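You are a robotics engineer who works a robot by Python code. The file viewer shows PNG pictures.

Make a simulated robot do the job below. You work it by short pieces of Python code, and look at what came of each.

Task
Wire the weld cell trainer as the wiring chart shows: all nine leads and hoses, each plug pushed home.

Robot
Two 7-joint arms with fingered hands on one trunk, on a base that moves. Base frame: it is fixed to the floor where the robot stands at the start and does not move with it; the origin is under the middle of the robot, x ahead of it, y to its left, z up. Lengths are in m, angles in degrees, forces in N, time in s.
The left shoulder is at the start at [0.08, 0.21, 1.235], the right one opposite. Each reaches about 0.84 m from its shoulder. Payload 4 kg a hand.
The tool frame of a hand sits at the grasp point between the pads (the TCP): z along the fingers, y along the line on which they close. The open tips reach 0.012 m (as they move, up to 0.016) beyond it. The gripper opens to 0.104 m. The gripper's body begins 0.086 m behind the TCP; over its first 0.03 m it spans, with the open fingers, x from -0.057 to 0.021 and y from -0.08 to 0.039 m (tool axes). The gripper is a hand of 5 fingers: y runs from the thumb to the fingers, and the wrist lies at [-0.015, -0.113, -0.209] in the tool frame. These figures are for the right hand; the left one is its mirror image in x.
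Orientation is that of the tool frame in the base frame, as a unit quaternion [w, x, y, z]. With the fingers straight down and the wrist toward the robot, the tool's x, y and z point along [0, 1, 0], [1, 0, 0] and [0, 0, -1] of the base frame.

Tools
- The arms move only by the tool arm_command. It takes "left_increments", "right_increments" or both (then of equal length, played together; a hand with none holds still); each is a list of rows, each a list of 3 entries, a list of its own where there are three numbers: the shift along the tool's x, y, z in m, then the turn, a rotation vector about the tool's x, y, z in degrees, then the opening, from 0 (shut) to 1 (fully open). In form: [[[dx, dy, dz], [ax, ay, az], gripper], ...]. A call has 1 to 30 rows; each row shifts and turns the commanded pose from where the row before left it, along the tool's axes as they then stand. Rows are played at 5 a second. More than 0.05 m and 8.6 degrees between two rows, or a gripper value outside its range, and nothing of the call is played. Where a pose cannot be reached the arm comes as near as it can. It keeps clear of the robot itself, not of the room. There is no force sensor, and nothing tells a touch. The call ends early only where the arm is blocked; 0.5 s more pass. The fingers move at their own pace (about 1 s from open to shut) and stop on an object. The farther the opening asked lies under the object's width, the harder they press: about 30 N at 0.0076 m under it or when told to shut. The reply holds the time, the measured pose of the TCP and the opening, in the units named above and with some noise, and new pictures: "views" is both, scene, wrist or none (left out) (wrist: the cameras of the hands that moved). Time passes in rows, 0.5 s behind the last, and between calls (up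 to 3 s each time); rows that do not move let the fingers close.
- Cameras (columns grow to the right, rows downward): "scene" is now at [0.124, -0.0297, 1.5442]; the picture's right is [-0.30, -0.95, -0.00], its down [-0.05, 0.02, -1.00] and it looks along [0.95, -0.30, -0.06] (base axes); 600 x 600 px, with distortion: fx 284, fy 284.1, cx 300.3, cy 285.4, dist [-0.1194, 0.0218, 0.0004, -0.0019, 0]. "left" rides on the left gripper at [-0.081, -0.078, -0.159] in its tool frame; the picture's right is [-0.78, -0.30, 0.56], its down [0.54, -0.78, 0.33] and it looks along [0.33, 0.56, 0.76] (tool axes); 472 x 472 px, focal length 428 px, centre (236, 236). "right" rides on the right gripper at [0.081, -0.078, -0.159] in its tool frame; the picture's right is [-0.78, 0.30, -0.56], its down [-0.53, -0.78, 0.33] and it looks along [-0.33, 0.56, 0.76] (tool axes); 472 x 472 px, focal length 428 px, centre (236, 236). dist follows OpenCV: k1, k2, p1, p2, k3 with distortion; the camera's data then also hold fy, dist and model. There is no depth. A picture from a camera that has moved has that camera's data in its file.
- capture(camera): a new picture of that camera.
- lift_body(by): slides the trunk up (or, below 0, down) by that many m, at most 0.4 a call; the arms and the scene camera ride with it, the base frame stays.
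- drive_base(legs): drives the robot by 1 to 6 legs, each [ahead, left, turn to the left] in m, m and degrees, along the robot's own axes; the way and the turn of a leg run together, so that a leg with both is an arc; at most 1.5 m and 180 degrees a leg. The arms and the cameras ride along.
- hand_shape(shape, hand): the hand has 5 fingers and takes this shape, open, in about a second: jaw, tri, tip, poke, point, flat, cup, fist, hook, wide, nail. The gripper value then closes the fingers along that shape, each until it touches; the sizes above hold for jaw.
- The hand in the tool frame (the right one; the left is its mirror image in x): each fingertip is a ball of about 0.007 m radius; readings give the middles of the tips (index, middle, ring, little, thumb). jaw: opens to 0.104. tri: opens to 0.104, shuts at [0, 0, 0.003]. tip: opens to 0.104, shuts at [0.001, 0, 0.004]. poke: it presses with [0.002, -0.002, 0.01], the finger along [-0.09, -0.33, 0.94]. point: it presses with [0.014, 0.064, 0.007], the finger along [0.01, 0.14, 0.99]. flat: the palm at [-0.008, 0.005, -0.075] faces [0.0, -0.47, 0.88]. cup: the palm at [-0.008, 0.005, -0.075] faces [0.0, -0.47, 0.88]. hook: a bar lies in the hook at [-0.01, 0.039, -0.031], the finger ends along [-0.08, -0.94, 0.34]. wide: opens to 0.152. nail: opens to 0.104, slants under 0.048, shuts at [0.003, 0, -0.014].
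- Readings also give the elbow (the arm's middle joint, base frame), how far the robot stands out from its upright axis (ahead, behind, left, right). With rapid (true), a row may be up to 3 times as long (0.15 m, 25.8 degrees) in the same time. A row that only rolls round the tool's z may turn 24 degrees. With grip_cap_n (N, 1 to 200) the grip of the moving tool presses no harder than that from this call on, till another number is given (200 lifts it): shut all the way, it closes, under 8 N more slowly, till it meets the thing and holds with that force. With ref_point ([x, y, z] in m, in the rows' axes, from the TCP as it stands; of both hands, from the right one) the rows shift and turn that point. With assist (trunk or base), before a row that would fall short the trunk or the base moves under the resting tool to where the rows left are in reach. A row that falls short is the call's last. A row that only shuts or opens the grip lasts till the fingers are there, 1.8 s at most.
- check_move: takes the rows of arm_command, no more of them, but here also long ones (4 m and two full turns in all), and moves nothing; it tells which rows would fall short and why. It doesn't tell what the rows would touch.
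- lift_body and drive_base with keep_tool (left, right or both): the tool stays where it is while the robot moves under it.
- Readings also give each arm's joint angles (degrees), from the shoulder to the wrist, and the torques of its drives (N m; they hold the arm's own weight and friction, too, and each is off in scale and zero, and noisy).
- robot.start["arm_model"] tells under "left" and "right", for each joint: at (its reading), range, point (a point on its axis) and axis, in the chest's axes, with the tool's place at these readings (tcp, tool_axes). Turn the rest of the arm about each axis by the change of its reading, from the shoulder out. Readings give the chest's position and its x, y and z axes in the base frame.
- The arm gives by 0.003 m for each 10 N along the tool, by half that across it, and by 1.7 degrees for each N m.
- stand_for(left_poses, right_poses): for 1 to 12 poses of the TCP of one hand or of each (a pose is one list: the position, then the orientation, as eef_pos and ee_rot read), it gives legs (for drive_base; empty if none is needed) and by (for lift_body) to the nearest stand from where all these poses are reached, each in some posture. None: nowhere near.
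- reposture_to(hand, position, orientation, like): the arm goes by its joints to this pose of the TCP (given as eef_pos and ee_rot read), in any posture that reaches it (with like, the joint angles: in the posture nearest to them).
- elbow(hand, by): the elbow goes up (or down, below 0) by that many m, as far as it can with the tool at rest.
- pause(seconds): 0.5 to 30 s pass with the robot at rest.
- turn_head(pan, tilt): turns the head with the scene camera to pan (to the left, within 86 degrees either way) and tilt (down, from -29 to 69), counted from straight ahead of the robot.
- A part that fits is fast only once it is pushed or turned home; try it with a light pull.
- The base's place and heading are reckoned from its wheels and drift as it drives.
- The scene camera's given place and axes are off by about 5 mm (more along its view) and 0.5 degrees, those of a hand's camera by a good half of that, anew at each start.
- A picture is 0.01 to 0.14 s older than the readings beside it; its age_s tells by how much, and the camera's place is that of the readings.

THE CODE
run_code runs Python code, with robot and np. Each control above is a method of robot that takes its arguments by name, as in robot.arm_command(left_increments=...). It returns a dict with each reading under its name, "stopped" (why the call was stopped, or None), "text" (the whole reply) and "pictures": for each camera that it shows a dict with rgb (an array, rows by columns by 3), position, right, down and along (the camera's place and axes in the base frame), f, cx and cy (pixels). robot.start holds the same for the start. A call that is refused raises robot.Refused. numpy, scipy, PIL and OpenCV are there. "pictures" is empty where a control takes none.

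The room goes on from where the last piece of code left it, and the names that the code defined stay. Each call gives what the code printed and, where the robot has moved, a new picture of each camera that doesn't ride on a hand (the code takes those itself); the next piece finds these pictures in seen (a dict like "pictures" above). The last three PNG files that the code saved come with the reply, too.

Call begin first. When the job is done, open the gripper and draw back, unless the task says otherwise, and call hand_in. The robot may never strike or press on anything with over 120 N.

Request:
begin()

```text
The code runs in /workdir/runs/start0.
time_s: 0.0
left_eef_pos: [0.4204, 0.0802, 1.0157]
left_ee_rot: [-0.001, 0.707, 0.707, -0.001]
left_grip_width: 0.1037
left_shape: jaw
left_fingertips: [[-0.0062, 0.0582, 0.0032], [0.0111, 0.0596, 0.0037], [0.0279, 0.0601, -0.0007], [0.0428, 0.0567, -0.0188], [0.0002, -0.0596, 0.0022]]
left_joint angles: [-19.0, 26.8, -9.1, 122.8, -13.9, -115.3, 18.6]
left_joint torques: [-0.8, 7.07, -0.08, 4.61, -0.25, 1.23, 0.05]
left_elbow: [0.1909, 0.1757, 0.9577]
right_eef_pos: [0.4676, -0.3981, 1.0562]
right_ee_rot: [-0.002, 0.707, 0.707, -0.001]
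right_grip_width: 0.1039
right_shape: jaw
right_fingertips: [[0.0064, 0.0576, 0.0032], [-0.0111, 0.0592, 0.0038], [-0.0275, 0.0581, -0.0004], [-0.0433, 0.0566, -0.0193], [-0.0001, -0.0598, 0.0018]]
right_joint angles: [31.4, 43.9, 6.6, 103.3, 18.8, -115.2, -24.5]
right_joint torques: [0.04, 11.43, -0.77, 3.62, 0.4, 0.77, -0.05]
right_elbow: [0.248, -0.308, 1.0088]
trunk travel left (down, up): [-0.61, 0.23]
robot x, y, heading: [0.0002, 0.0021, -0.1]
stands out: [0.545, 0.27, 0.291, 0.461]
chest position: [0.0026, -0.0012, 1.2343]
chest axes: [[1.0, 0.0, -0.0023], [0.0, 1.0, 0.0009], [0.0023, -0.0009, 1.0]]
head pan, tilt: [-17.4, 3.1]
at 0 s; pictures: scene
```

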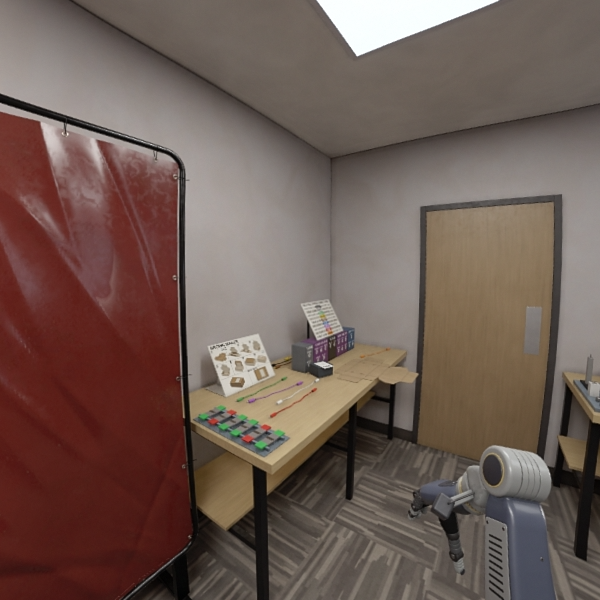

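```python
import numpy as np, cv2
from PIL import Image
print(robot.start.keys())
print(robot.start['arm_model'])
ims=[]
for pan,tilt in [(-20,25),(-70,25),(50,25)]:
    r=robot.turn_head(pan=pan,tilt=tilt)
    p=r['pictures']['scene']
    print({k:v for k,v in p.items() if k!='rgb'})
    Image.fromarray(p['rgb']).resize((1000,1000),Image.LANCZOS).save(f'look{pan}.png')
print(r.keys())
```

```text
dict_keys(['stopped', 'text', 'time_s', 'left_eef_pos', 'left_ee_rot', 'left_grip_width', 'left_shape', 'left_fingertips', 'left_joint angles', 'left_joint torques', 'left_elbow', 'right_eef_pos', 'right_ee_rot', 'right_grip_width', 'right_shape', 'right_fingertips', 'right_joint angles', 'right_joint torques', 'right_elbow', 'trunk travel left (down, up)', 'robot x, y, heading', 'stands out', 'chest position', 'chest axes', 'head pan, tilt', 'pictures', 'arm_model'])
{'left': {'at': [-19.02, 26.77, -9.14, 122.82, -13.93, -115.31, 18.59], 'range': [[-107.0, 107.0], [-66.0, 124.0], [-147.0, 147.0], [2.0, 147.0], [-164.0, 164.0], [-115.0, 115.0], [-172.0, 172.0]], 'point': [[0.077, 0.2112, 0.0701], [0.0772, 0.2111, 0.0001], [0.1157, 0.1978, -0.0802], [0.1899, 0.1756, -0.2764], [0.215, 0.1552, -0.1838], [0.3015, 0.0966, -0.0086], [0.3438, 0.0965, -0.0643]], 'axis': [[-0.0023, 0.0009, 1.0], [-0.3259, -0.9454, 0.0001], [-0.4279, 0.1476, 0.8917], [-0.4556, -0.8873, -0.0718], [-0.4241, 0.2873, -0.8588], [-0.2538, -0.9481, -0.1918], [-0.6046, 0.0007, 0.7965]], 'slides': [False, False, False, False, False, False, False], 'tcp': [0.4157, 0.0814, -0.2174], 'tool_axes': [[-0.0001, 1.0, -0.0009], [1.0, 0.0001, 0.0035], [0.0035, -0.0009, -1.0]]}, 'right': {'at': [31.43, 43.89, 6.6, 103.28, 18.81, -115.21, -24.48], 'range': [[-107.0, 107.0], [-66.0, 124.0], [-147.0, 147.0], [2.0, 147.0], [-164.0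, 164.0], [-115.0, 115.0], [-172.0, 172.0]], 'point': [[0.077, -0.2088, 0.0705], [0.0772, -0.2089, 0.0005], [0.1306, -0.2415, -0.0642], [0.2442, -0.3081, -0.229], [0.2683, -0.3349, -0.1379], [0.3496, -0.4114, 0.0329], [0.3919, -0.4114, -0.0228]], 'axis': [[0.0023, -0.0009, -1.0], [-0.5214, -0.8533, -0.0004], [0.5932, -0.3622, -0.719], [-0.5884, -0.8045, -0.0803], [0.3984, -0.3749, 0.8371], [-0.3301, -0.9101, -0.2505], [0.6045, 0.0, -0.7966]], 'slides': [False, False, False, False, False, False, False], 'tcp': [0.4638, -0.3964, -0.1759], 'tool_axes': [[0.0001, 1.0, 0.0], [1.0, -0.0001, 0.0034], [0.0034, 0.0, -1.0]]}}
{'position': array([ 0.123 , -0.0341,  1.5076]), 'right': array([-3.435e-01, -9.391e-01, -1.000e-04]), 'down': array([-0.3979,  0.1456, -0.9058]), 'along': array([ 0.8507, -0.3112, -0.4237]), 'f': 284.0, 'cx': 300.3, 'cy': 285.4, 'fy': 284.1, 'dist': array([-0.1194,  0.0218,  0.0004, -0.0019,  0.    ]), 'model': 'radial', 'age_s': 0.022}
{'position': array([ 0.0662, -0.0909,  1.5076]), 'right': array([-0.9391, -0.3438,  0.0018]), 'down': array([-0.147 ,  0.3967, -0.9061]), 'along': array([ 0.3108, -0.8511, -0.4231]), 'f': 284.0, 'cx': 300.3, 'cy': 285.4, 'fy': 284.1, 'dist': array([-0.1194,  0.0218,  0.0004, -0.0019,  0.    ]), 'model': 'radial', 'age_s': 0.041}
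{'position': array([0.0948, 0.0718, 1.5077]), 'right': array([ 0.7658, -0.6431, -0.0023]), 'down': array([-0.2732, -0.3221, -0.9065]), 'along': array([ 0.5822,  0.6948, -0.4223]), 'f': 284.0, 'cx': 300.3, 'cy': 285.4, 'fy': 284.1, 'dist': array([-0.1194,  0.0218,  0.0004, -0.0019,  0.    ]), 'model': 'radial', 'age_s': 0.018}
dict_keys(['stopped', 'text', 'time_s', 'left_eef_pos', 'left_ee_rot', 'left_grip_width', 'left_shape', 'left_fingertips', 'left_joint angles', 'left_joint torques', 'left_elbow', 'right_eef_pos', 'right_ee_rot', 'right_grip_width', 'right_shape', 'right_fingertips', 'right_joint angles', 'right_joint torques', 'right_elbow', 'trunk travel left (down, up)', 'robot x, y, heading', 'stands out', 'chest position', 'chest axes', 'head pan, tilt', 'pictures'])
at 5 s; pictures: scene, look-20.png, look-70.png, look50.png
```

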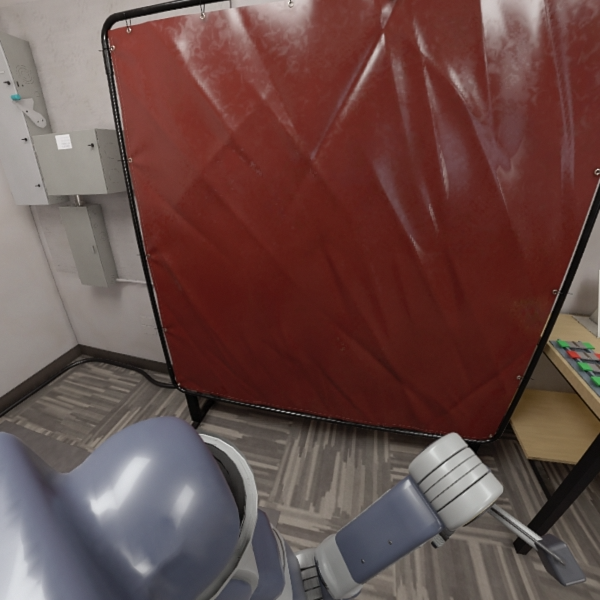

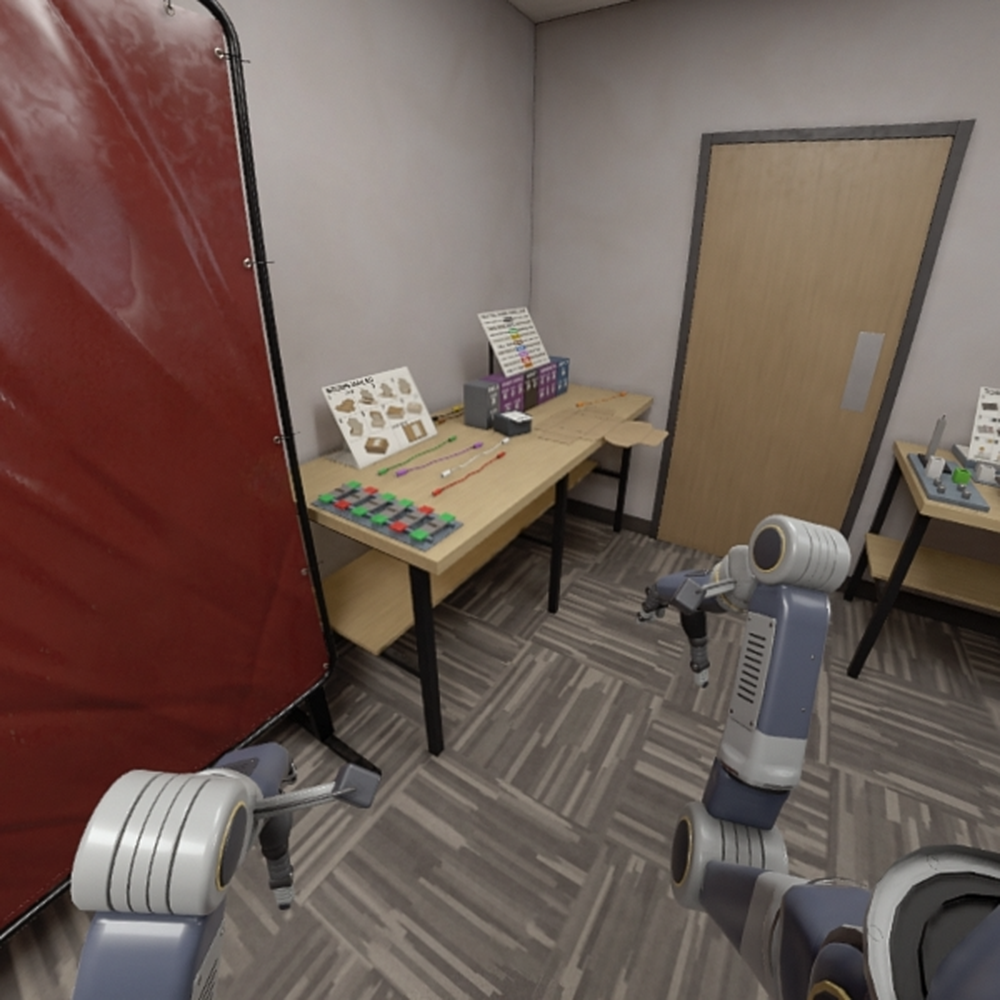

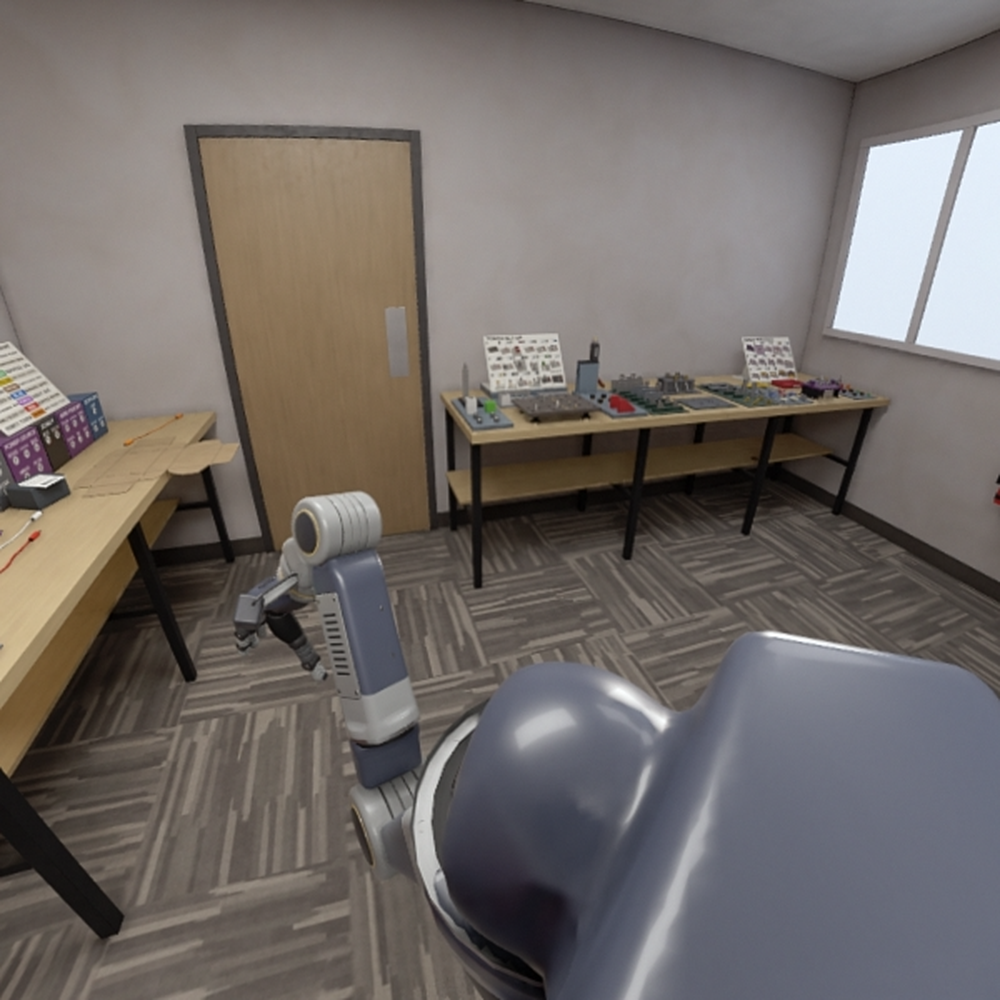

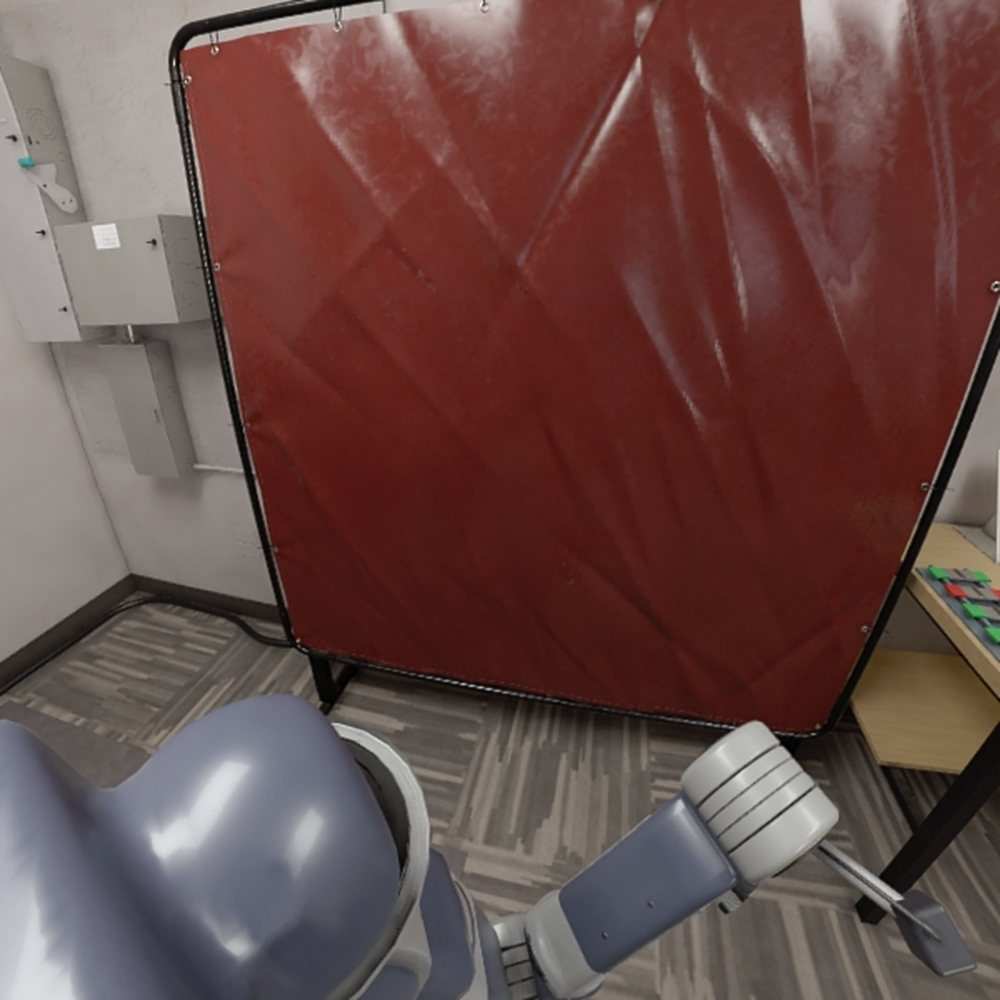

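```python
from scipy.spatial.transform import Rotation as Rot
np.set_printoptions(precision=4,suppress=True,linewidth=150)
def Kof(p): return np.array([[p['f'],0,p['cx']],[0,p.get('fy',p['f']),p['cy']],[0,0,1.]])
def Dof(p): return np.array(p['dist'],float) if p.get('dist') is not None else np.zeros(5)
def Rof(p): return np.array([p['right'],p['down'],p['along']],float).T
def ray(p,u,v):
    x=cv2.undistortPointsIter(np.array([[[u,v]]],float),Kof(p),Dof(p),None,None,(cv2.TERM_CRITERIA_COUNT|cv2.TERM_CRITERIA_EPS,100,1e-9))[0,0]
    d=Rof(p)@np.array([x[0],x[1],1.]); return d/np.linalg.norm(d)
def hitz(p,u,v,z):
    d=ray(p,u,v); o=np.array(p['position']); return o+d*(z-o[2])/d[2]
def hitplane(p,u,v,p0,n):
    d=ray(p,u,v); o=np.array(p['position']); return o+d*np.dot(np.array(p0)-o,n)/np.dot(d,n)
def proj(p,X):
    X=np.atleast_2d(np.array(X,float)); c=(X-np.array(p['position']))@Rof(p)
    uv,_=cv2.projectPoints(c,np.zeros(3),np.zeros(3),Kof(p),Dof(p)); return uv[:,0,:].squeeze()
def tri(obs):
    A=np.zeros((3,3));b=np.zeros(3)
    for p,u,v in obs:
        d=ray(p,u,v);M=np.eye(3)-np.outer(d,d);A+=M;b+=M@np.array(p['position'])
    X=np.linalg.solve(A,b)
    return X,[np.round(proj(p,X)-np.array([u,v]),1) for p,u,v in obs]
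def save(p,name,box=None,s=2):
    im=p['rgb'] if isinstance(p,dict) else p
    if box: im=im[box[1]:box[3],box[0]:box[2]]
    im=cv2.resize(np.ascontiguousarray(im),None,fx=s,fy=s,interpolation=cv2.INTER_CUBIC)
    Image.fromarray(im).save(name)
r=robot.turn_head(pan=-20,tilt=25); p=r['pictures']['scene']
for n,(u,v) in dict(leg1=(435,752),leg2=(553,612),leg3=(617,531),foot=(380,772)).items():
    print(n,hitz(p,u*.6,v*.6,0))
for z in (0.7,0.75,0.8,0.85,0.9):
    print(z,[hitz(p,u*.6,v*.6,z)[:2] for u,v in [(440,560),(654,398),(575,385),(300,466)]])
save(p,'a.png',(160,160,420,360),4)
```

```text
leg1 [ 1.1397 -0.165   0.    ]
leg2 [ 1.6523 -0.8486  0.    ]
leg3 [ 2.169  -1.5246  0.    ]
foot [1.125  0.0243 0.    ]
0.7 [array([ 1.259 , -0.2562]), array([ 2.5109, -1.9375]), array([ 2.9608, -1.6076]), array([2.1319, 0.156 ])]
0.75 [array([ 1.1887, -0.2424]), array([ 2.3631, -1.8197]), array([ 2.7851, -1.5101]), array([2.0075, 0.1442])]
0.8 [array([ 1.1183, -0.2287]), array([ 2.2152, -1.7018]), array([ 2.6094, -1.4127]), array([1.8831, 0.1325])]
0.85 [array([ 1.048 , -0.2149]), array([ 2.0674, -1.5839]), array([ 2.4337, -1.3152]), array([1.7588, 0.1207])]
0.9 [array([ 0.9777, -0.2011]), array([ 1.9195, -1.466 ]), array([ 2.258 , -1.2178]), array([1.6344, 0.109 ])]
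at 7 s; pictures: scene, a.png
```

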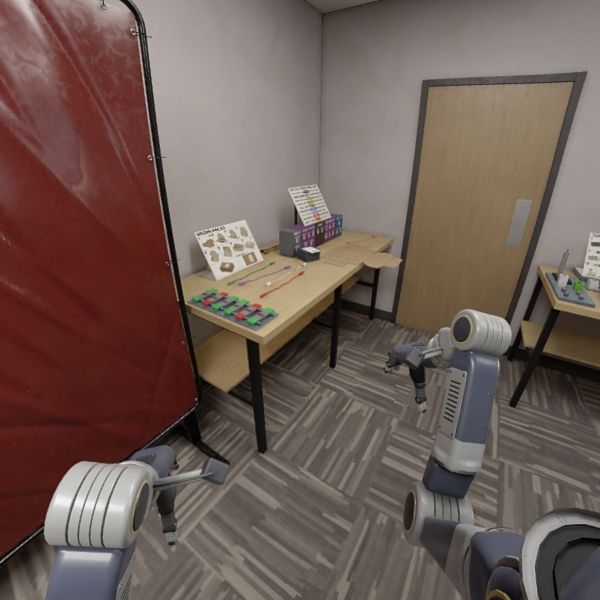

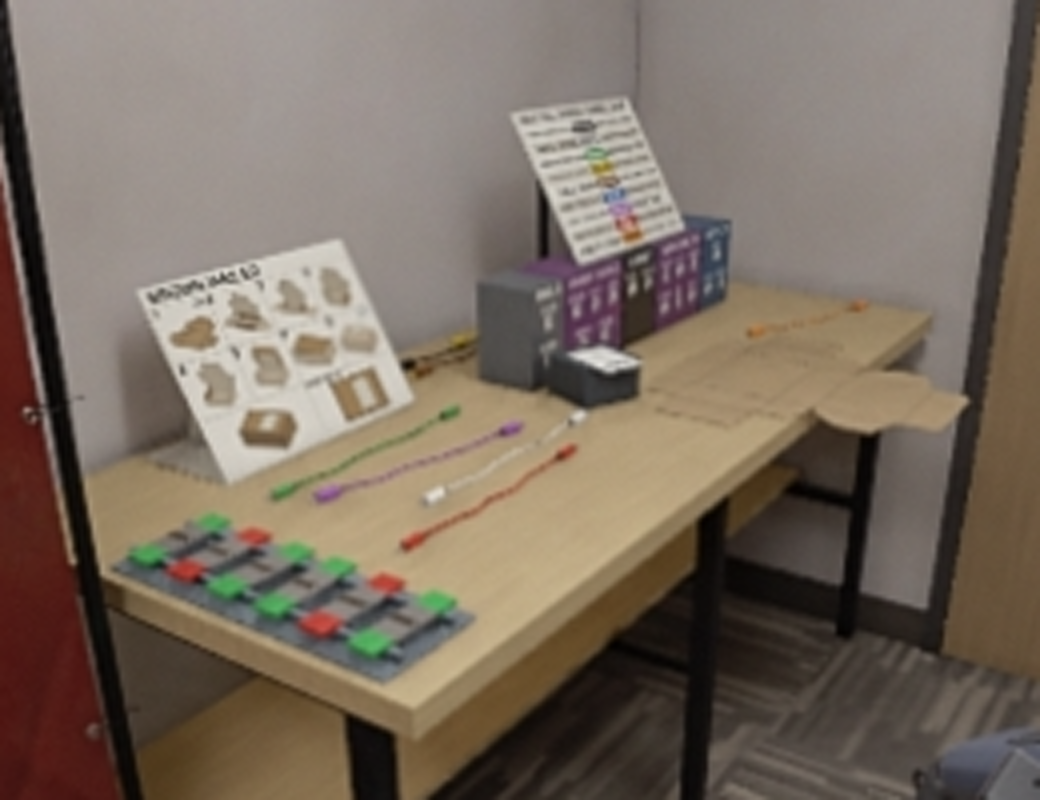

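```python
r=robot.turn_head(pan=-70,tilt=25); p=r['pictures']['scene']
for n,(u,v) in dict(leg1=(478,587),leg2=(627,558),leg3=(453,531),door=(430,530),door2=(275,552),l=(190,680)).items():
    print(n,hitz(p,u*.6,v*.6,0))
print(hitz(p,470*.6,435*.6,0.8),hitz(p,238*.6,445*.6,0.8))
print(r['text'])
```

```text
leg1 [ 0.821  -1.8446  0.    ]
leg2 [ 0.1399 -2.3558  0.    ]
leg3 [ 1.1665 -2.2868  0.    ]
door [ 1.3021 -2.2484  0.    ]
door2 [ 2.0225 -1.7153  0.    ]
l [ 1.6779 -0.8524  0.    ]
[ 0.8494 -1.8618  0.8   ] [ 1.7392 -1.4206  0.8   ]
time_s: 8.6
left_eef_pos: [0.42, 0.0803, 1.0158]
left_ee_rot: [-0.001, 0.707, 0.707, 0.0]
left_grip_width: 0.1037
left_shape: jaw
left_fingertips: [[-0.0062, 0.0582, 0.0032], [0.0111, 0.0596, 0.0037], [0.0279, 0.0601, -0.0007], [0.0428, 0.0567, -0.0188], [0.0002, -0.0596, 0.0022]]
left_joint angles: [-19.0, 26.8, -9.2, 122.8, -14.0, -115.5, 18.6]
left_joint torques: [-0.84, 6.8, -0.4, 4.26, -0.24, 1.21, 0.01]
left_elbow: [0.1909, 0.1757, 0.9577]
right_eef_pos: [0.4674, -0.3981, 1.0561]
right_ee_rot: [-0.002, 0.707, 0.707, -0.001]
right_grip_width: 0.1039
right_shape: jaw
right_fingertips: [[0.0064, 0.0576, 0.0032], [-0.0111, 0.0592, 0.0038], [-0.0275, 0.0581, -0.0004], [-0.0433, 0.0566, -0.0193], [-0.0001, -0.0598, 0.0018]]
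right_joint angles: [31.4, 43.9, 6.6, 103.3, 18.8, -115.3, -24.5]
right_joint torques: [-0.03, 11.54, -0.83, 3.34, 0.39, 0.73, -0.08]
right_elbow: [0.2488, -0.3089, 1.0054]
trunk travel left (down, up): [-0.61, 0.23]
robot x, y, heading: [0.0002, 0.0021, -0.1]
stands out: [0.544, 0.27, 0.291, 0.461]
chest position: [0.0026, -0.0012, 1.2343]
chest axes: [[1.0, 0.0, -0.0023], [0.0, 1.0, 0.0009], [0.0023, -0.0009, 1.0]]
head pan, tilt: [-70.0, 24.9]
at 9 s; pictures: scene
```

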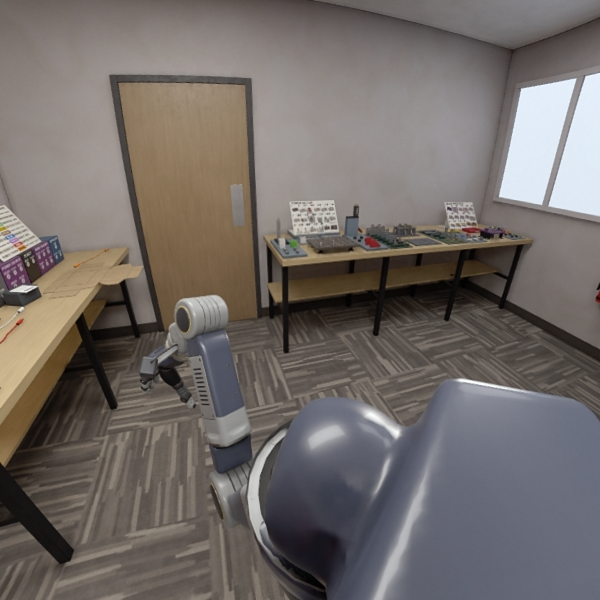

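```python
r=robot.turn_head(pan=0,tilt=35)
r=robot.drive_base(legs=[[0,0,37.1],[0.05,-0.9,0],[0.05,-0.85,0]])
print(r['stopped'],r['robot x, y, heading'])
p=r['pictures']['scene']; save(p,'a.png',None,2)
```

```text
None [1.1554, -1.316, 39.0]
at 22 s; pictures: scene, a.png
```

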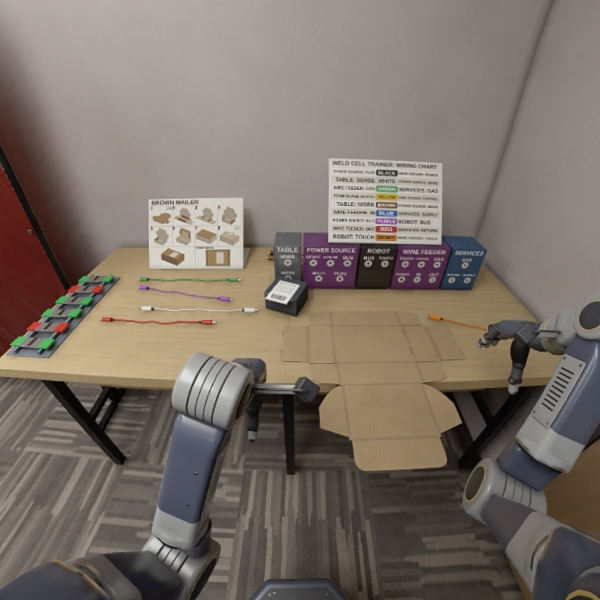

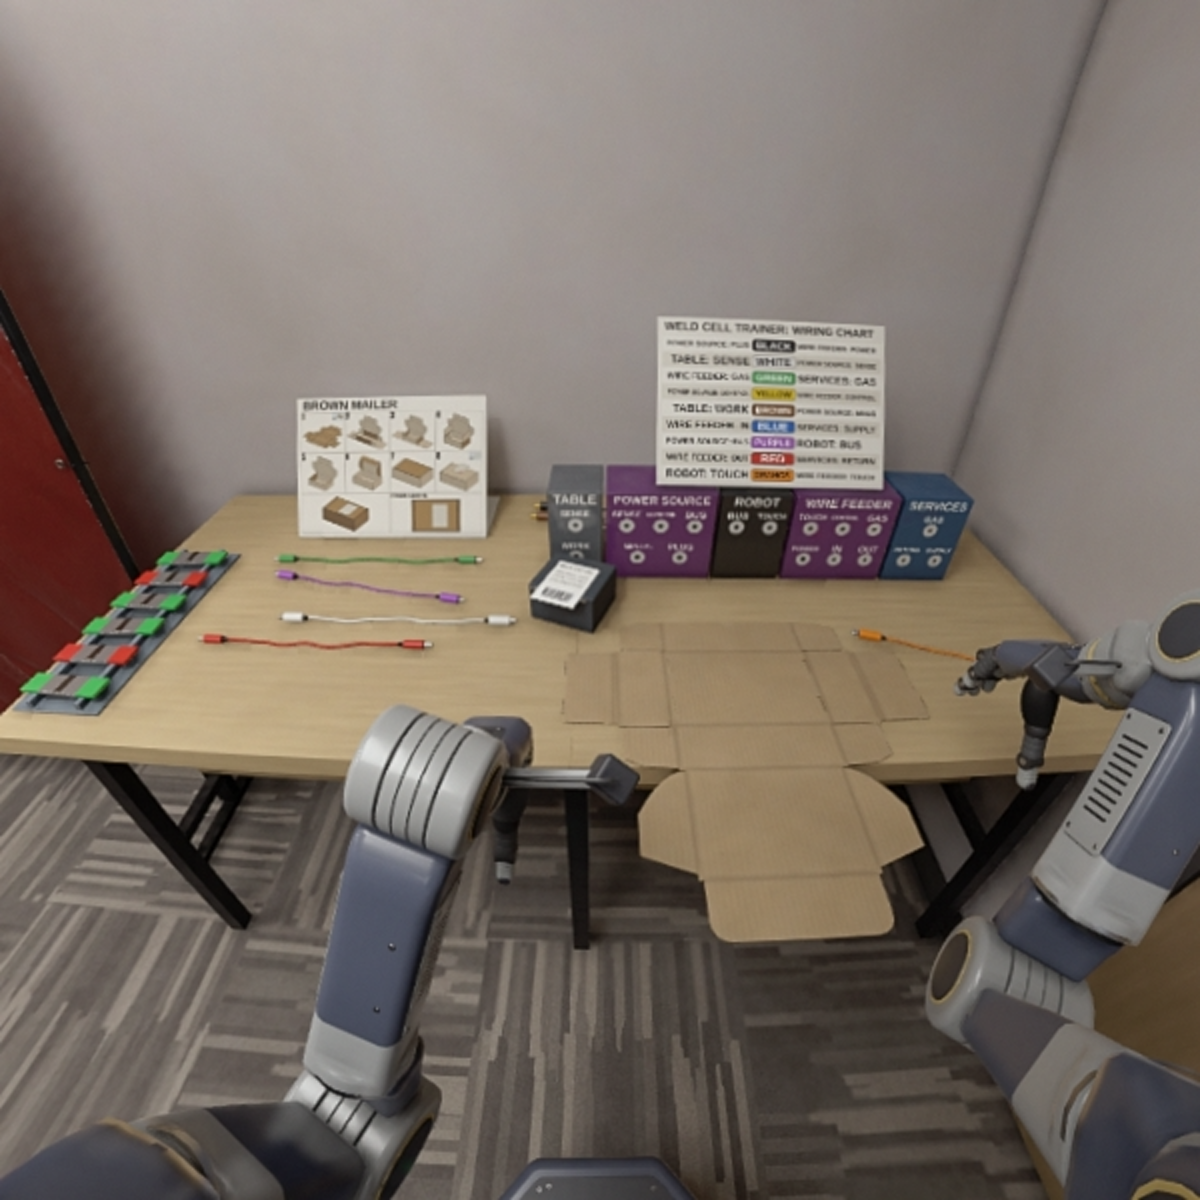

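```python
r=robot.turn_head(pan=-8,tilt=25); p=r['pictures']['scene']; pA=p
print({k:v for k,v in p.items() if k!='rgb'})
ims=[p['rgb'].astype(float)]+[robot.capture(camera='scene')['pictures']['scene']['rgb'].astype(float) for i in range(3)]
m=np.mean(ims,0).astype(np.uint8)
save(m,'a.png',(210,190,460,380),5)
r=robot.lift_body(by=0.2)
r=robot.turn_head(pan=0,tilt=35); p=r['pictures']['scene']; pB=p
save(p,'b.png',(0,150,600,500),2.5)
print(r['text'])
```

```text
{'position': array([ 1.2649, -1.2449,  1.5073]), 'right': array([ 0.5141, -0.8577, -0.0006]), 'down': array([-0.3657, -0.2186, -0.9047]), 'along': array([ 0.7759,  0.4653, -0.426 ]), 'f': 284.0, 'cx': 300.3, 'cy': 285.4, 'fy': 284.1, 'dist': array([-0.1194,  0.0218,  0.0004, -0.0019,  0.    ]), 'model': 'radial', 'age_s': 0.023}
time_s: 27.4
left_eef_pos: [1.4341, -0.9879, 1.2146]
left_ee_rot: [-0.001, 0.43, 0.903, -0.001]
left_grip_width: 0.1037
left_shape: jaw
left_fingertips: [[-0.0062, 0.0582, 0.0032], [0.0111, 0.0596, 0.0037], [0.0279, 0.0601, -0.0007], [0.0428, 0.0567, -0.0188], [0.0002, -0.0596, 0.0022]]
left_joint angles: [-18.8, 26.7, -9.4, 122.9, -13.9, -115.4, 18.7]
left_joint torques: [-0.76, 6.57, -0.43, 4.59, -0.25, 1.3, 0.02]
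left_elbow: [1.1974, -1.0589, 1.1604]
right_eef_pos: [1.7709, -1.3288, 1.2555]
right_ee_rot: [-0.001, 0.431, 0.902, 0.0]
right_grip_width: 0.1039
right_shape: jaw
right_fingertips: [[0.0064, 0.0576, 0.0032], [-0.0111, 0.0592, 0.0038], [-0.0275, 0.0581, -0.0004], [-0.0433, 0.0566, -0.0193], [-0.0001, -0.0598, 0.0018]]
right_joint angles: [31.5, 43.8, 6.6, 103.4, 18.9, -115.3, -24.5]
right_joint torques: [0.04, 11.01, -0.74, 3.3, 0.4, 0.73, -0.08]
right_elbow: [1.5409, -1.399, 1.2079]
trunk travel left (down, up): [-0.81, 0.03]
robot x, y, heading: [1.1554, -1.316, 39.0]
stands out: [0.544, 0.27, 0.291, 0.461]
chest position: [1.1592, -1.313, 1.4335]
chest axes: [[0.7773, 0.6291, -0.0023], [-0.6291, 0.7773, 0.0009], [0.0023, 0.0007, 1.0]]
head pan, tilt: [0.0, 35.1]
at 27 s; pictures: scene, a.png, b.png
```

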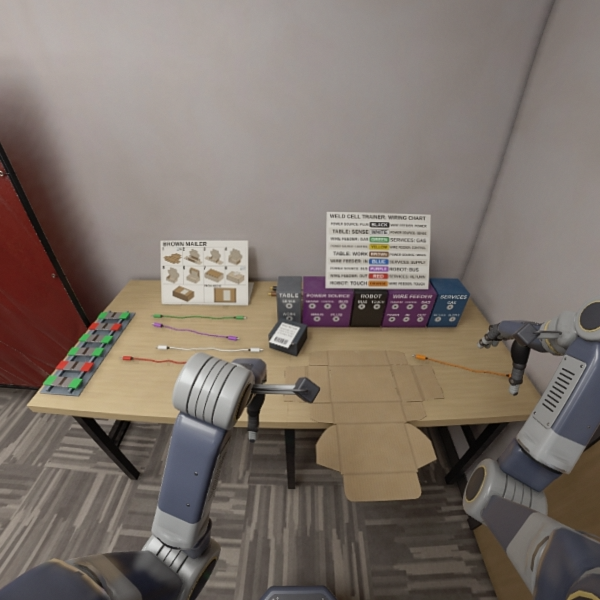

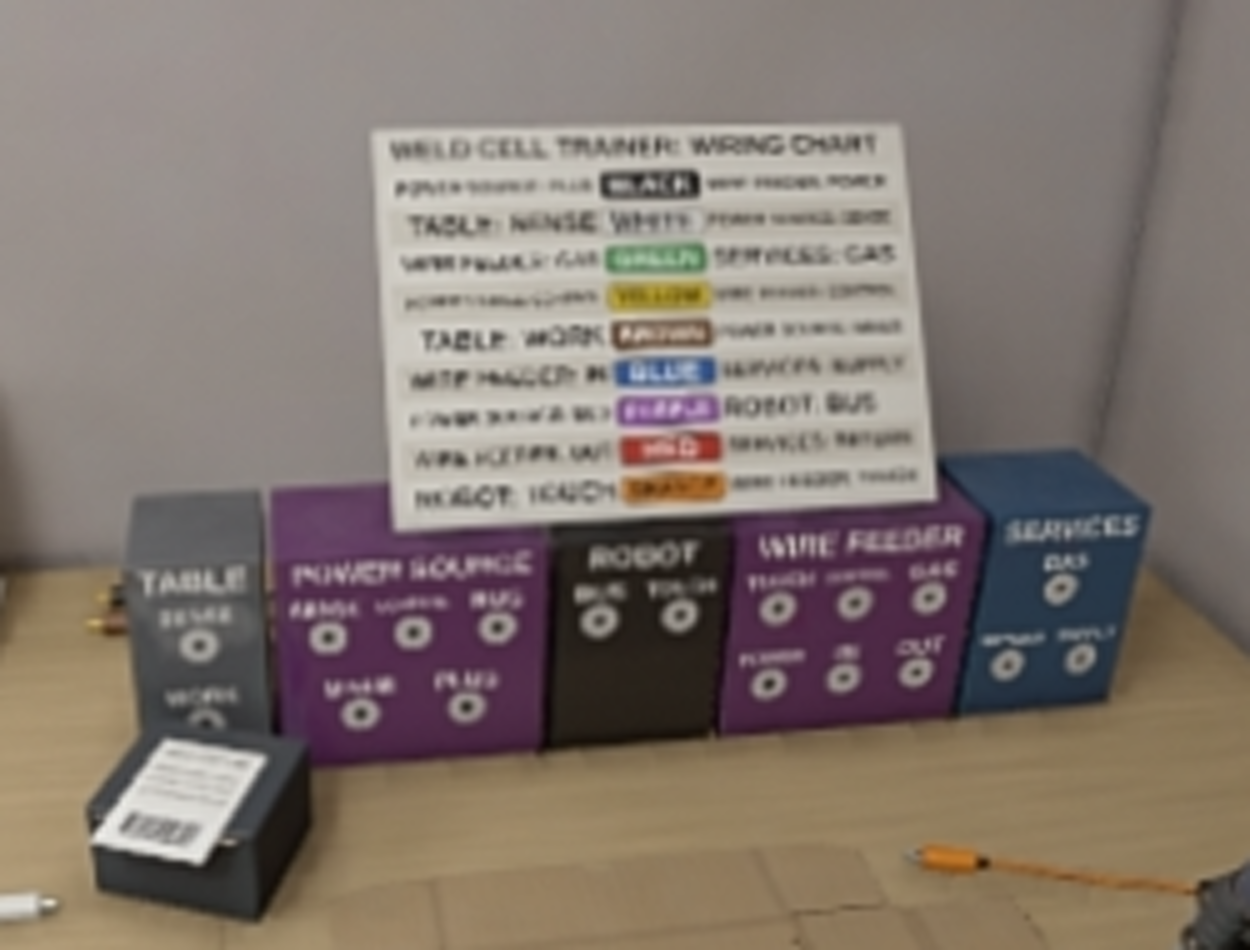

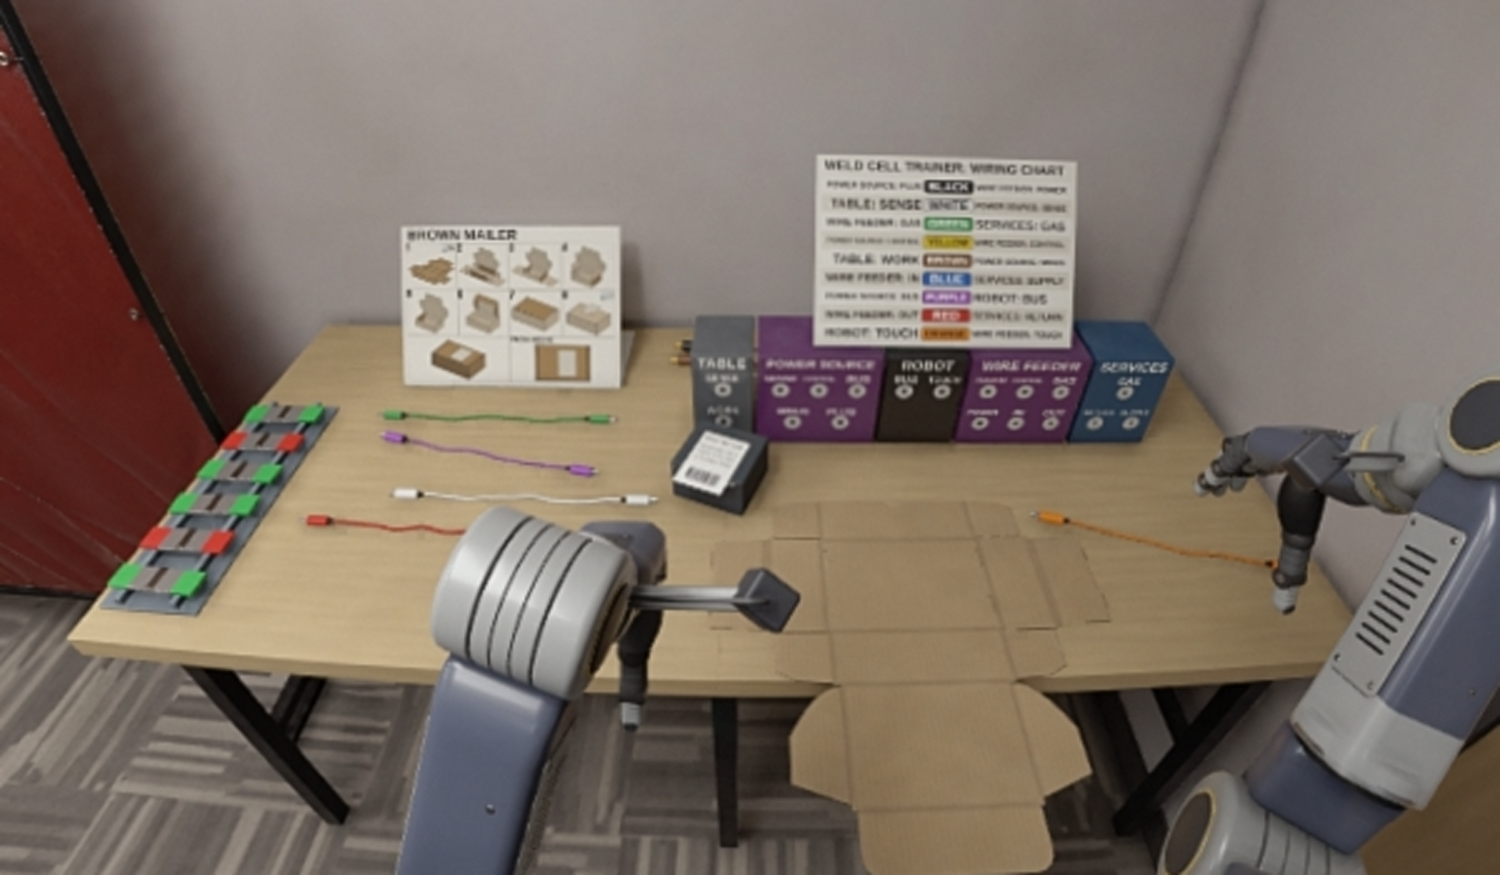

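```python
def A(u,v): return (pA,210+(u+.5)/5-.5,190+(v+.5)/5-.5)
def B(u,v): return (pB,(u+.5)/2.5-.5,150+(v+.5)/2.5-.5)
h=np.radians(39.0); Rz=lambda a:np.array([[np.cos(a),-np.sin(a),0],[np.sin(a),np.cos(a),0],[0,0,1]])
loc=lambda X:Rz(-h)@(np.array(X)-np.array([1.1554,-1.316,0]))
for n,a,b in [('T sense',(199,646),(723,389)),('PS sense',(327,637),(780,390)),('PS minus',(360,713),(792,422)),('R bus',(598,621),(904,391)),('S gas',(1060,588),(1125,393)),('S sup',(1080,659),(1131,423)),('S br',(1108,698),(1141,441)),('chart tl',(371,130),(816,155)),('chart bl',(394,531),(813,345)),('chart br',(937,498),(1071,347)),('T top back l',(135,493),(695,316)),('S top back r',(1083,452),(1146,323)),('S top fr r',(1153,505),(1175,360)),('orange',(948,858),(1051,517)),('box',(258,918),(742,514)),('brownplug',(108,625),(680,359))]:
    X,e=tri([A(*a),B(*b)]); print(n,loc(X),e)
for n,b in [('bl',(330,325)),('fl',(68,640)),('f mid',(722,680)),('f r',(1290,667)),('card',(950,870))]:
    print(n,loc(hitz(*B(*b),0.8)))
```

```text
T sense [1.0167 0.0457 0.9651] [array([ 0.1, -0. ]), array([-0.1,  0. ])]
PS sense [ 1.0066 -0.046   0.9711] [array([ 0.1, -0. ]), array([-0.,  0.])]
PS minus [ 1.0035 -0.0674  0.9054] [array([ 0., -0.]), array([0., 0.])]
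R bus [ 1.0103 -0.2468  0.9652] [array([ 0.2, -0. ]), array([-0.1,  0. ])]
S gas [ 0.9948 -0.6146  0.9702] [array([0.2, 0. ]), array([-0.2, -0. ])]
S sup [ 1.0052 -0.6548  0.8943] [array([0.2, 0. ]), array([-0.2, -0. ])]
S br [ 0.9965 -0.6825  0.8591] [array([-0., -0.]), array([0., 0.])]
chart tl [ 1.1787 -0.1008  1.2972] [array([ 0., -0.]), array([0., 0.])]
chart bl [ 1.0389 -0.0984  1.0364] [array([-0.1, -0. ]), array([0.1, 0. ])]
chart br [ 1.0299 -0.5154  1.0383] [array([0.2, 0. ]), array([-0.2, -0. ])]
T top back l [1.1074 0.0909 1.0467] [array([-0.5,  0.1]), array([ 0.4, -0. ])]
S top back r [ 1.1101 -0.6878  1.0308] [array([-0.2, -0. ]), array([0.2, 0.1])]
S top fr r [ 0.9928 -0.679   1.0388] [array([-0., -0.]), array([0., 0.])]
orange [ 0.8318 -0.4599  0.8599] [array([ 0.1, -0. ]), array([-0.1, -0. ])]
box [0.8515 0.014  0.854 ] [array([ 0., -0.]), array([0., 0.])]
brownplug [1.2517 0.1409 0.8499] [array([ 0., -0.]), array([0., 0.])]
bl [1.4502 0.9845 0.8   ]
fl [0.624  1.0049 0.8   ]
f mid [0.6116 0.0383 0.8   ]
f r [ 0.594  -0.7552  0.8   ]
card [ 0.3786 -0.2191  0.8   ]
at 27 s; pictures: none, as the robot has not moved
```

```python
S={}
def upd(r):
    for k,v in r.items():
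        if k not in('pictures','text'): S[k]=v
    if r.get('stopped'): print('STOPPED:',r['stopped'])
    return r
upd(r)
def q2R(q): return Rot.from_quat([q[1],q[2],q[3],q[0]]).as_matrix()
def R2q(R):
    q=Rot.from_matrix(R).as_quat(); return [float(q[3]),float(q[0]),float(q[1]),float(q[2])]
def pose(h): return np.array(S[h+'_eef_pos'],float),q2R(S[h+'_ee_rot'])
def cap(c):
    r=robot.capture(camera=c); upd(r); return r['pictures'][c]
def grip(h,g,n=1,**k):
    return upd(robot.arm_command(**{h+'_increments':[[[0,0,0],[0,0,0],g]]*n},**k))
r=upd(robot.turn_head(pan=-45,tilt=30))
tiles=[]
for sh in ['jaw','tri','tip','nail']:
    upd(robot.hand_shape(shape=sh,hand='right'))
    for g in (0.4,0.15):
        grip('right',g)
        print(sh,g,S['right_grip_width'],S['right_fingertips'])
    a=cap('right')['rgb']; b=cap('scene')['rgb'][150:386,150:386]
    tiles.append(np.vstack([a,cv2.resize(b,(472,472),interpolation=cv2.INTER_CUBIC)]))
Image.fromarray(np.hstack(tiles)).save('a.png')
```

```text
jaw 0.4 0.0421 [[0.0054, 0.0272, 0.0035], [-0.0117, 0.028, 0.0035], [-0.0267, 0.0288, 0.0004], [-0.0426, 0.0299, -0.0125], [0.0001, -0.0289, 0.0033]]
jaw 0.15 0.0154 [[0.006, 0.0137, 0.0045], [-0.0113, 0.0152, 0.0045], [-0.027, 0.016, 0.0], [-0.043, 0.018, -0.0119], [-0.0007, -0.0149, 0.003]]
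tri 0.4 0.0411 [[0.0093, 0.0277, 0.0032], [-0.0093, 0.027, 0.0041], [-0.025, -0.0071, -0.0558], [-0.0362, -0.0082, -0.0617], [0.0001, -0.0289, 0.0028]]
tri 0.15 0.0142 [[0.0081, 0.0149, 0.0037], [-0.0095, 0.0149, 0.0042], [-0.0252, -0.0067, -0.0563], [-0.0362, -0.0082, -0.0617], [-0.0001, -0.0143, 0.003]]
tip 0.4 0.0412 [[0.0007, 0.0278, 0.0044], [-0.0094, -0.0041, -0.047], [-0.0252, -0.0066, -0.055], [-0.0372, -0.0075, -0.0623], [-0.0004, -0.0288, 0.0026]]
tip 0.15 0.0154 [[0.0015, 0.0158, 0.004], [-0.0094, -0.0041, -0.047], [-0.0252, -0.0066, -0.055], [-0.0364, -0.0085, -0.0623], [0.0, -0.0158, 0.0027]]
nail 0.4 0.0412 [[0.001, 0.028, -0.0139], [-0.0094, -0.0041, -0.047], [-0.0252, -0.0066, -0.055], [-0.0364, -0.0085, -0.0623], [0.0004, -0.0274, -0.0147]]
nail 0.15 0.0154 [[0.0028, 0.0155, -0.0137], [-0.0094, -0.0041, -0.047], [-0.0252, -0.0066, -0.055], [-0.0364, -0.0085, -0.0623], [0.0029, -0.0161, -0.0146]]
at 46 s; pictures: scene, a.png
```

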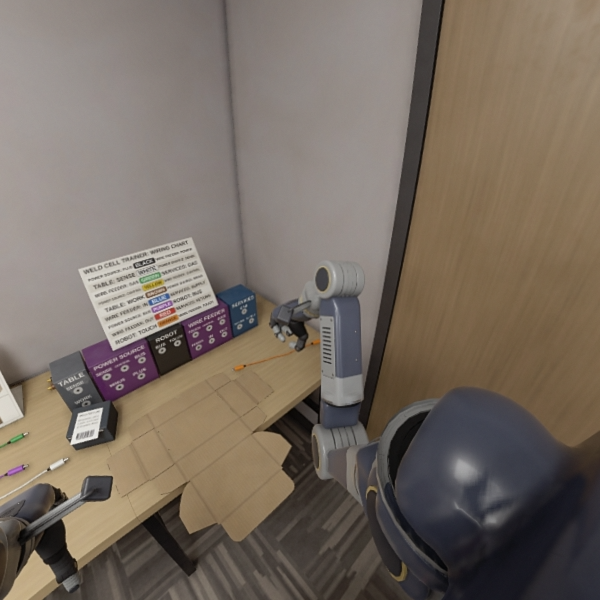

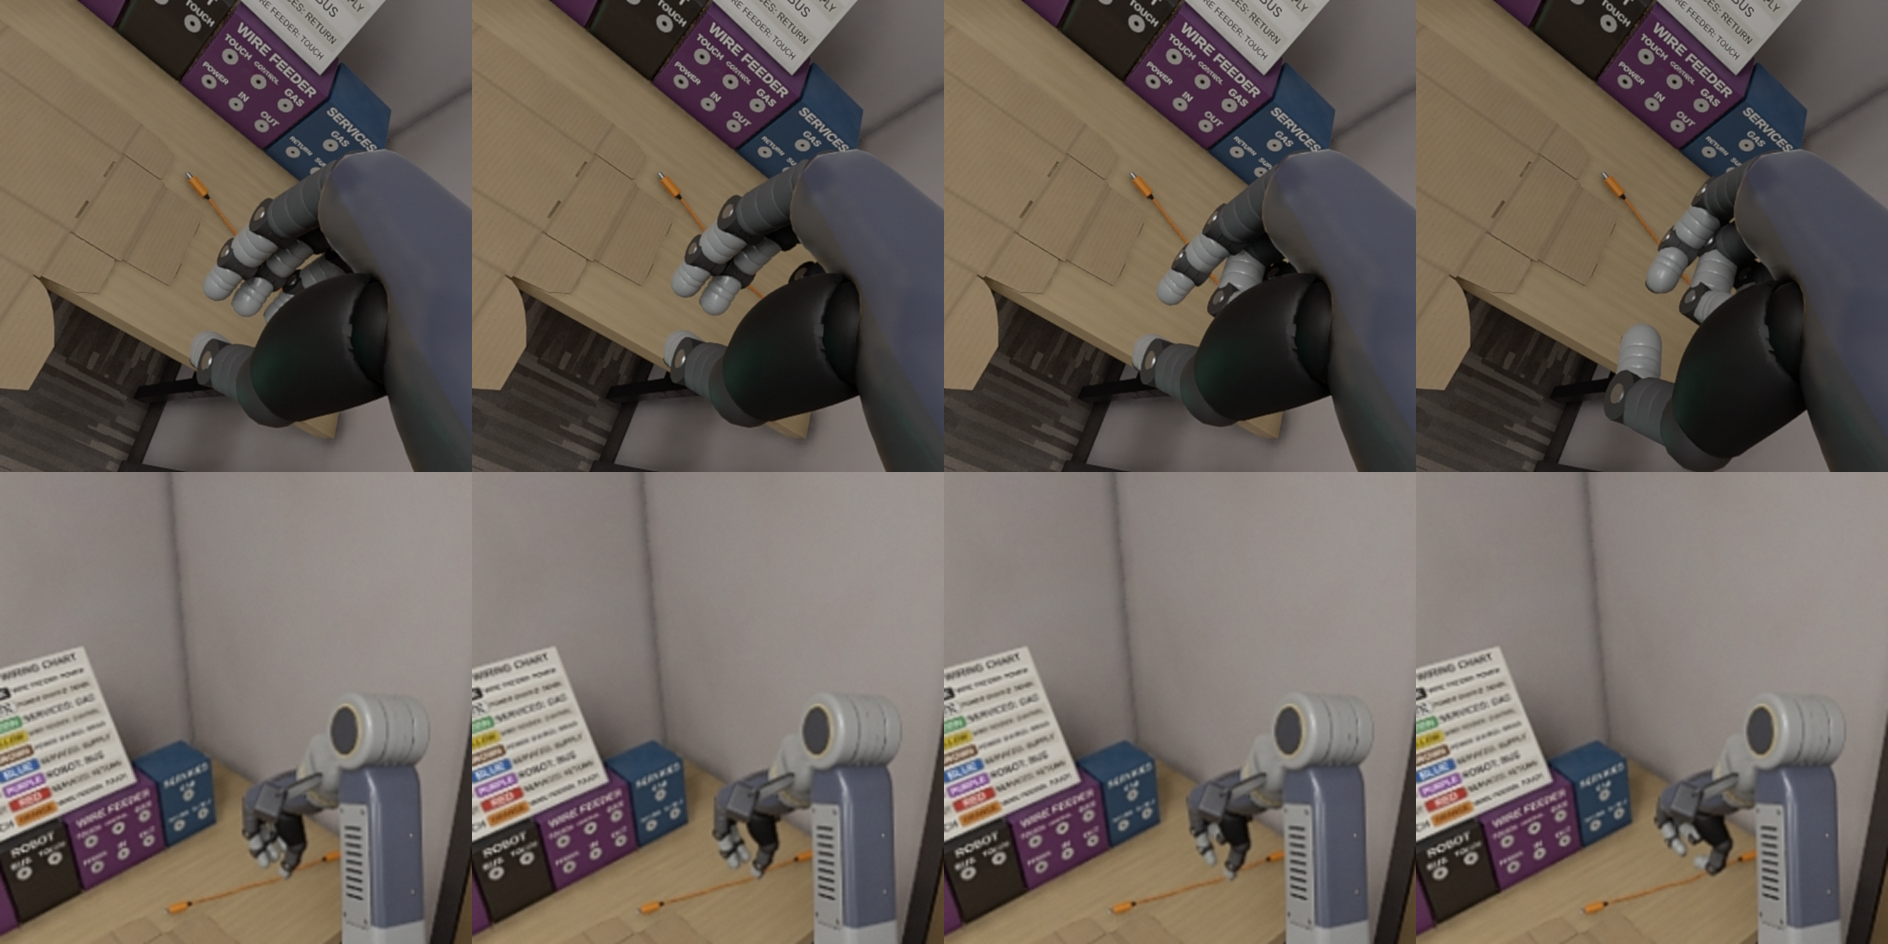

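```python
AM=robot.start['arm_model']
def chest():
    return np.array(S['chest position'],float),np.array(S['chest axes'],float).T
def rodr(a,t):
    K=np.array([[0,-a[2],a[1]],[a[2],0,-a[0]],[-a[1],a[0],0]]); return np.eye(3)+np.sin(t)*K+(1-np.cos(t))*K@K
MD={}
for h_ in('left','right'):
    m=AM[h_]; ax=np.array(m['axis'],float); ax/=np.linalg.norm(ax,axis=1)[:,None]
    MD[h_]=dict(at=np.array(m['at']),rng=np.array(m['range']),pt=np.array(m['point']),ax=ax,tcp=np.array(m['tcp']),R=Rot.from_matrix(np.array(m['tool_axes']).T).as_matrix())
def fk(h,q,full=False):
    m=MD[h]; R=np.eye(3); t=np.zeros(3); P=[];Ax=[]
    for i in range(7):
        P.append(R@m['pt'][i]+t); Ax.append(R@m['ax'][i])
        Ri=rodr(m['ax'][i],np.radians(q[i]-m['at'][i])); ti=m['pt'][i]-Ri@m['pt'][i]
        t=R@ti+t; R=R@Ri
    p=R@m['tcp']+t; Rt=R@m['R']
    return (p,Rt,np.array(P),np.array(Ax)) if full else (p,Rt)
def ik(h,p,R,q0,it=80,marg=3):
    m=MD[h]; q=np.array(q0,float); lo=m['rng'][:,0]+marg; hi=m['rng'][:,1]-marg; q=np.clip(q,lo,hi)
    for k in range(it):
        pp,RR,P,Ax=fk(h,q,True)
        e=np.r_[p-pp,0.3*Rot.from_matrix(R@RR.T).as_rotvec()]
        if np.linalg.norm(e)<2e-4: break
        J=np.vstack([np.cross(Ax,pp-P).T,0.3*Ax.T])
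        for _ in range(3):
            dq=J.T@np.linalg.solve(J@J.T+4e-4*np.eye(6),e)
            bad=((q<=lo+1e-6)&(dq<0))|((q>=hi-1e-6)&(dq>0))
            if not bad.any(): break
            J[:,bad]=0
        dq=np.degrees(dq); dq*=min(1,20/max(1e-9,np.abs(dq).max())); q=np.clip(q+dq,lo,hi)
    return q,np.linalg.norm(e)
for h_ in('left','right'):
    c,Rc=chest(); p_,R_=fk(h_,S[h_+'_joint angles']); print(c+Rc@p_,pose(h_)[0])
G={'left':1.0,'right':0.15}
def rows_to(p0,R0,p1,R1,g,step=0.03,ang=7.0,nmin=1):
    rv=Rot.from_matrix(R0.T@R1).as_rotvec()
    n=int(max(nmin,np.ceil(np.linalg.norm(p1-p0)/step),np.ceil(np.degrees(np.linalg.norm(rv))/ang)))
    rows=[];R=R0
    for i in range(n):
        rows.append([(R.T@((p1-p0)/n)).tolist(),np.degrees(rv/n).tolist(),float(g)]); R=R@Rot.from_rotvec(rv/n).as_matrix()
    return rows
def play(h,rows,**k):
    r=None
    for i in range(0,len(rows),30):
        r=upd(robot.arm_command(**{h+'_increments':rows[i:i+30]},**k))
        if r['stopped']: break
    return r
upd(robot.hand_shape(shape='tri',hand='right')); upd(robot.hand_shape(shape='tri',hand='left'))
r=upd(robot.lift_body(by=-0.1))
r=upd(robot.turn_head(pan=0,tilt=69)); pD=r['pictures']['scene']; save(pD,'a.png',None,2)
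print(r['text'])
```

```text
[ 1.4303 -0.9883  1.2156] [ 1.4341 -0.9879  1.2147]
[ 1.7669 -1.3295  1.257 ] [ 1.7685 -1.3289  1.2563]
time_s: 50.9
left_eef_pos: [1.4333, -0.9878, 1.1148]
left_ee_rot: [-0.001, 0.43, 0.903, -0.001]
left_grip_width: 0.1019
left_shape: tri
left_fingertips: [[-0.0077, 0.0589, 0.0025], [0.0092, 0.0594, 0.0048], [0.0244, -0.0066, -0.0549], [0.0351, -0.0089, -0.0623], [-0.0004, -0.06, 0.0013]]
left_joint angles: [-19.2, 26.9, -9.0, 122.8, -14.0, -115.5, 18.5]
left_joint torques: [-1.28, 6.61, 0.19, 4.37, -0.24, 1.24, 0.0]
left_elbow: [1.1949, -1.0595, 1.0582]
right_eef_pos: [1.7694, -1.3287, 1.1567]
right_ee_rot: [-0.002, 0.43, 0.903, 0.002]
right_grip_width: 0.1018
right_shape: tri
right_fingertips: [[0.0088, 0.0594, 0.0031], [-0.0087, 0.0588, 0.0041], [-0.0252, -0.0066, -0.055], [-0.0364, -0.0085, -0.0623], [0.0011, -0.0588, 0.0021]]
right_joint angles: [32.7, 43.8, 5.0, 103.7, 20.0, -115.4, -23.4]
right_joint torques: [-0.14, 11.98, -0.71, 3.25, 0.38, 0.69, -0.05]
right_elbow: [1.5394, -1.4052, 1.1027]
trunk travel left (down, up): [-0.71, 0.13]
robot x, y, heading: [1.1554, -1.316, 39.0]
stands out: [0.543, 0.27, 0.291, 0.46]
chest position: [1.1587, -1.3128, 1.3346]
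chest axes: [[0.7773, 0.6291, -0.0023], [-0.6291, 0.7773, 0.0009], [0.0023, 0.0007, 1.0]]
head pan, tilt: [-0.1, 68.8]
at 51 s; pictures: scene, a.png
```

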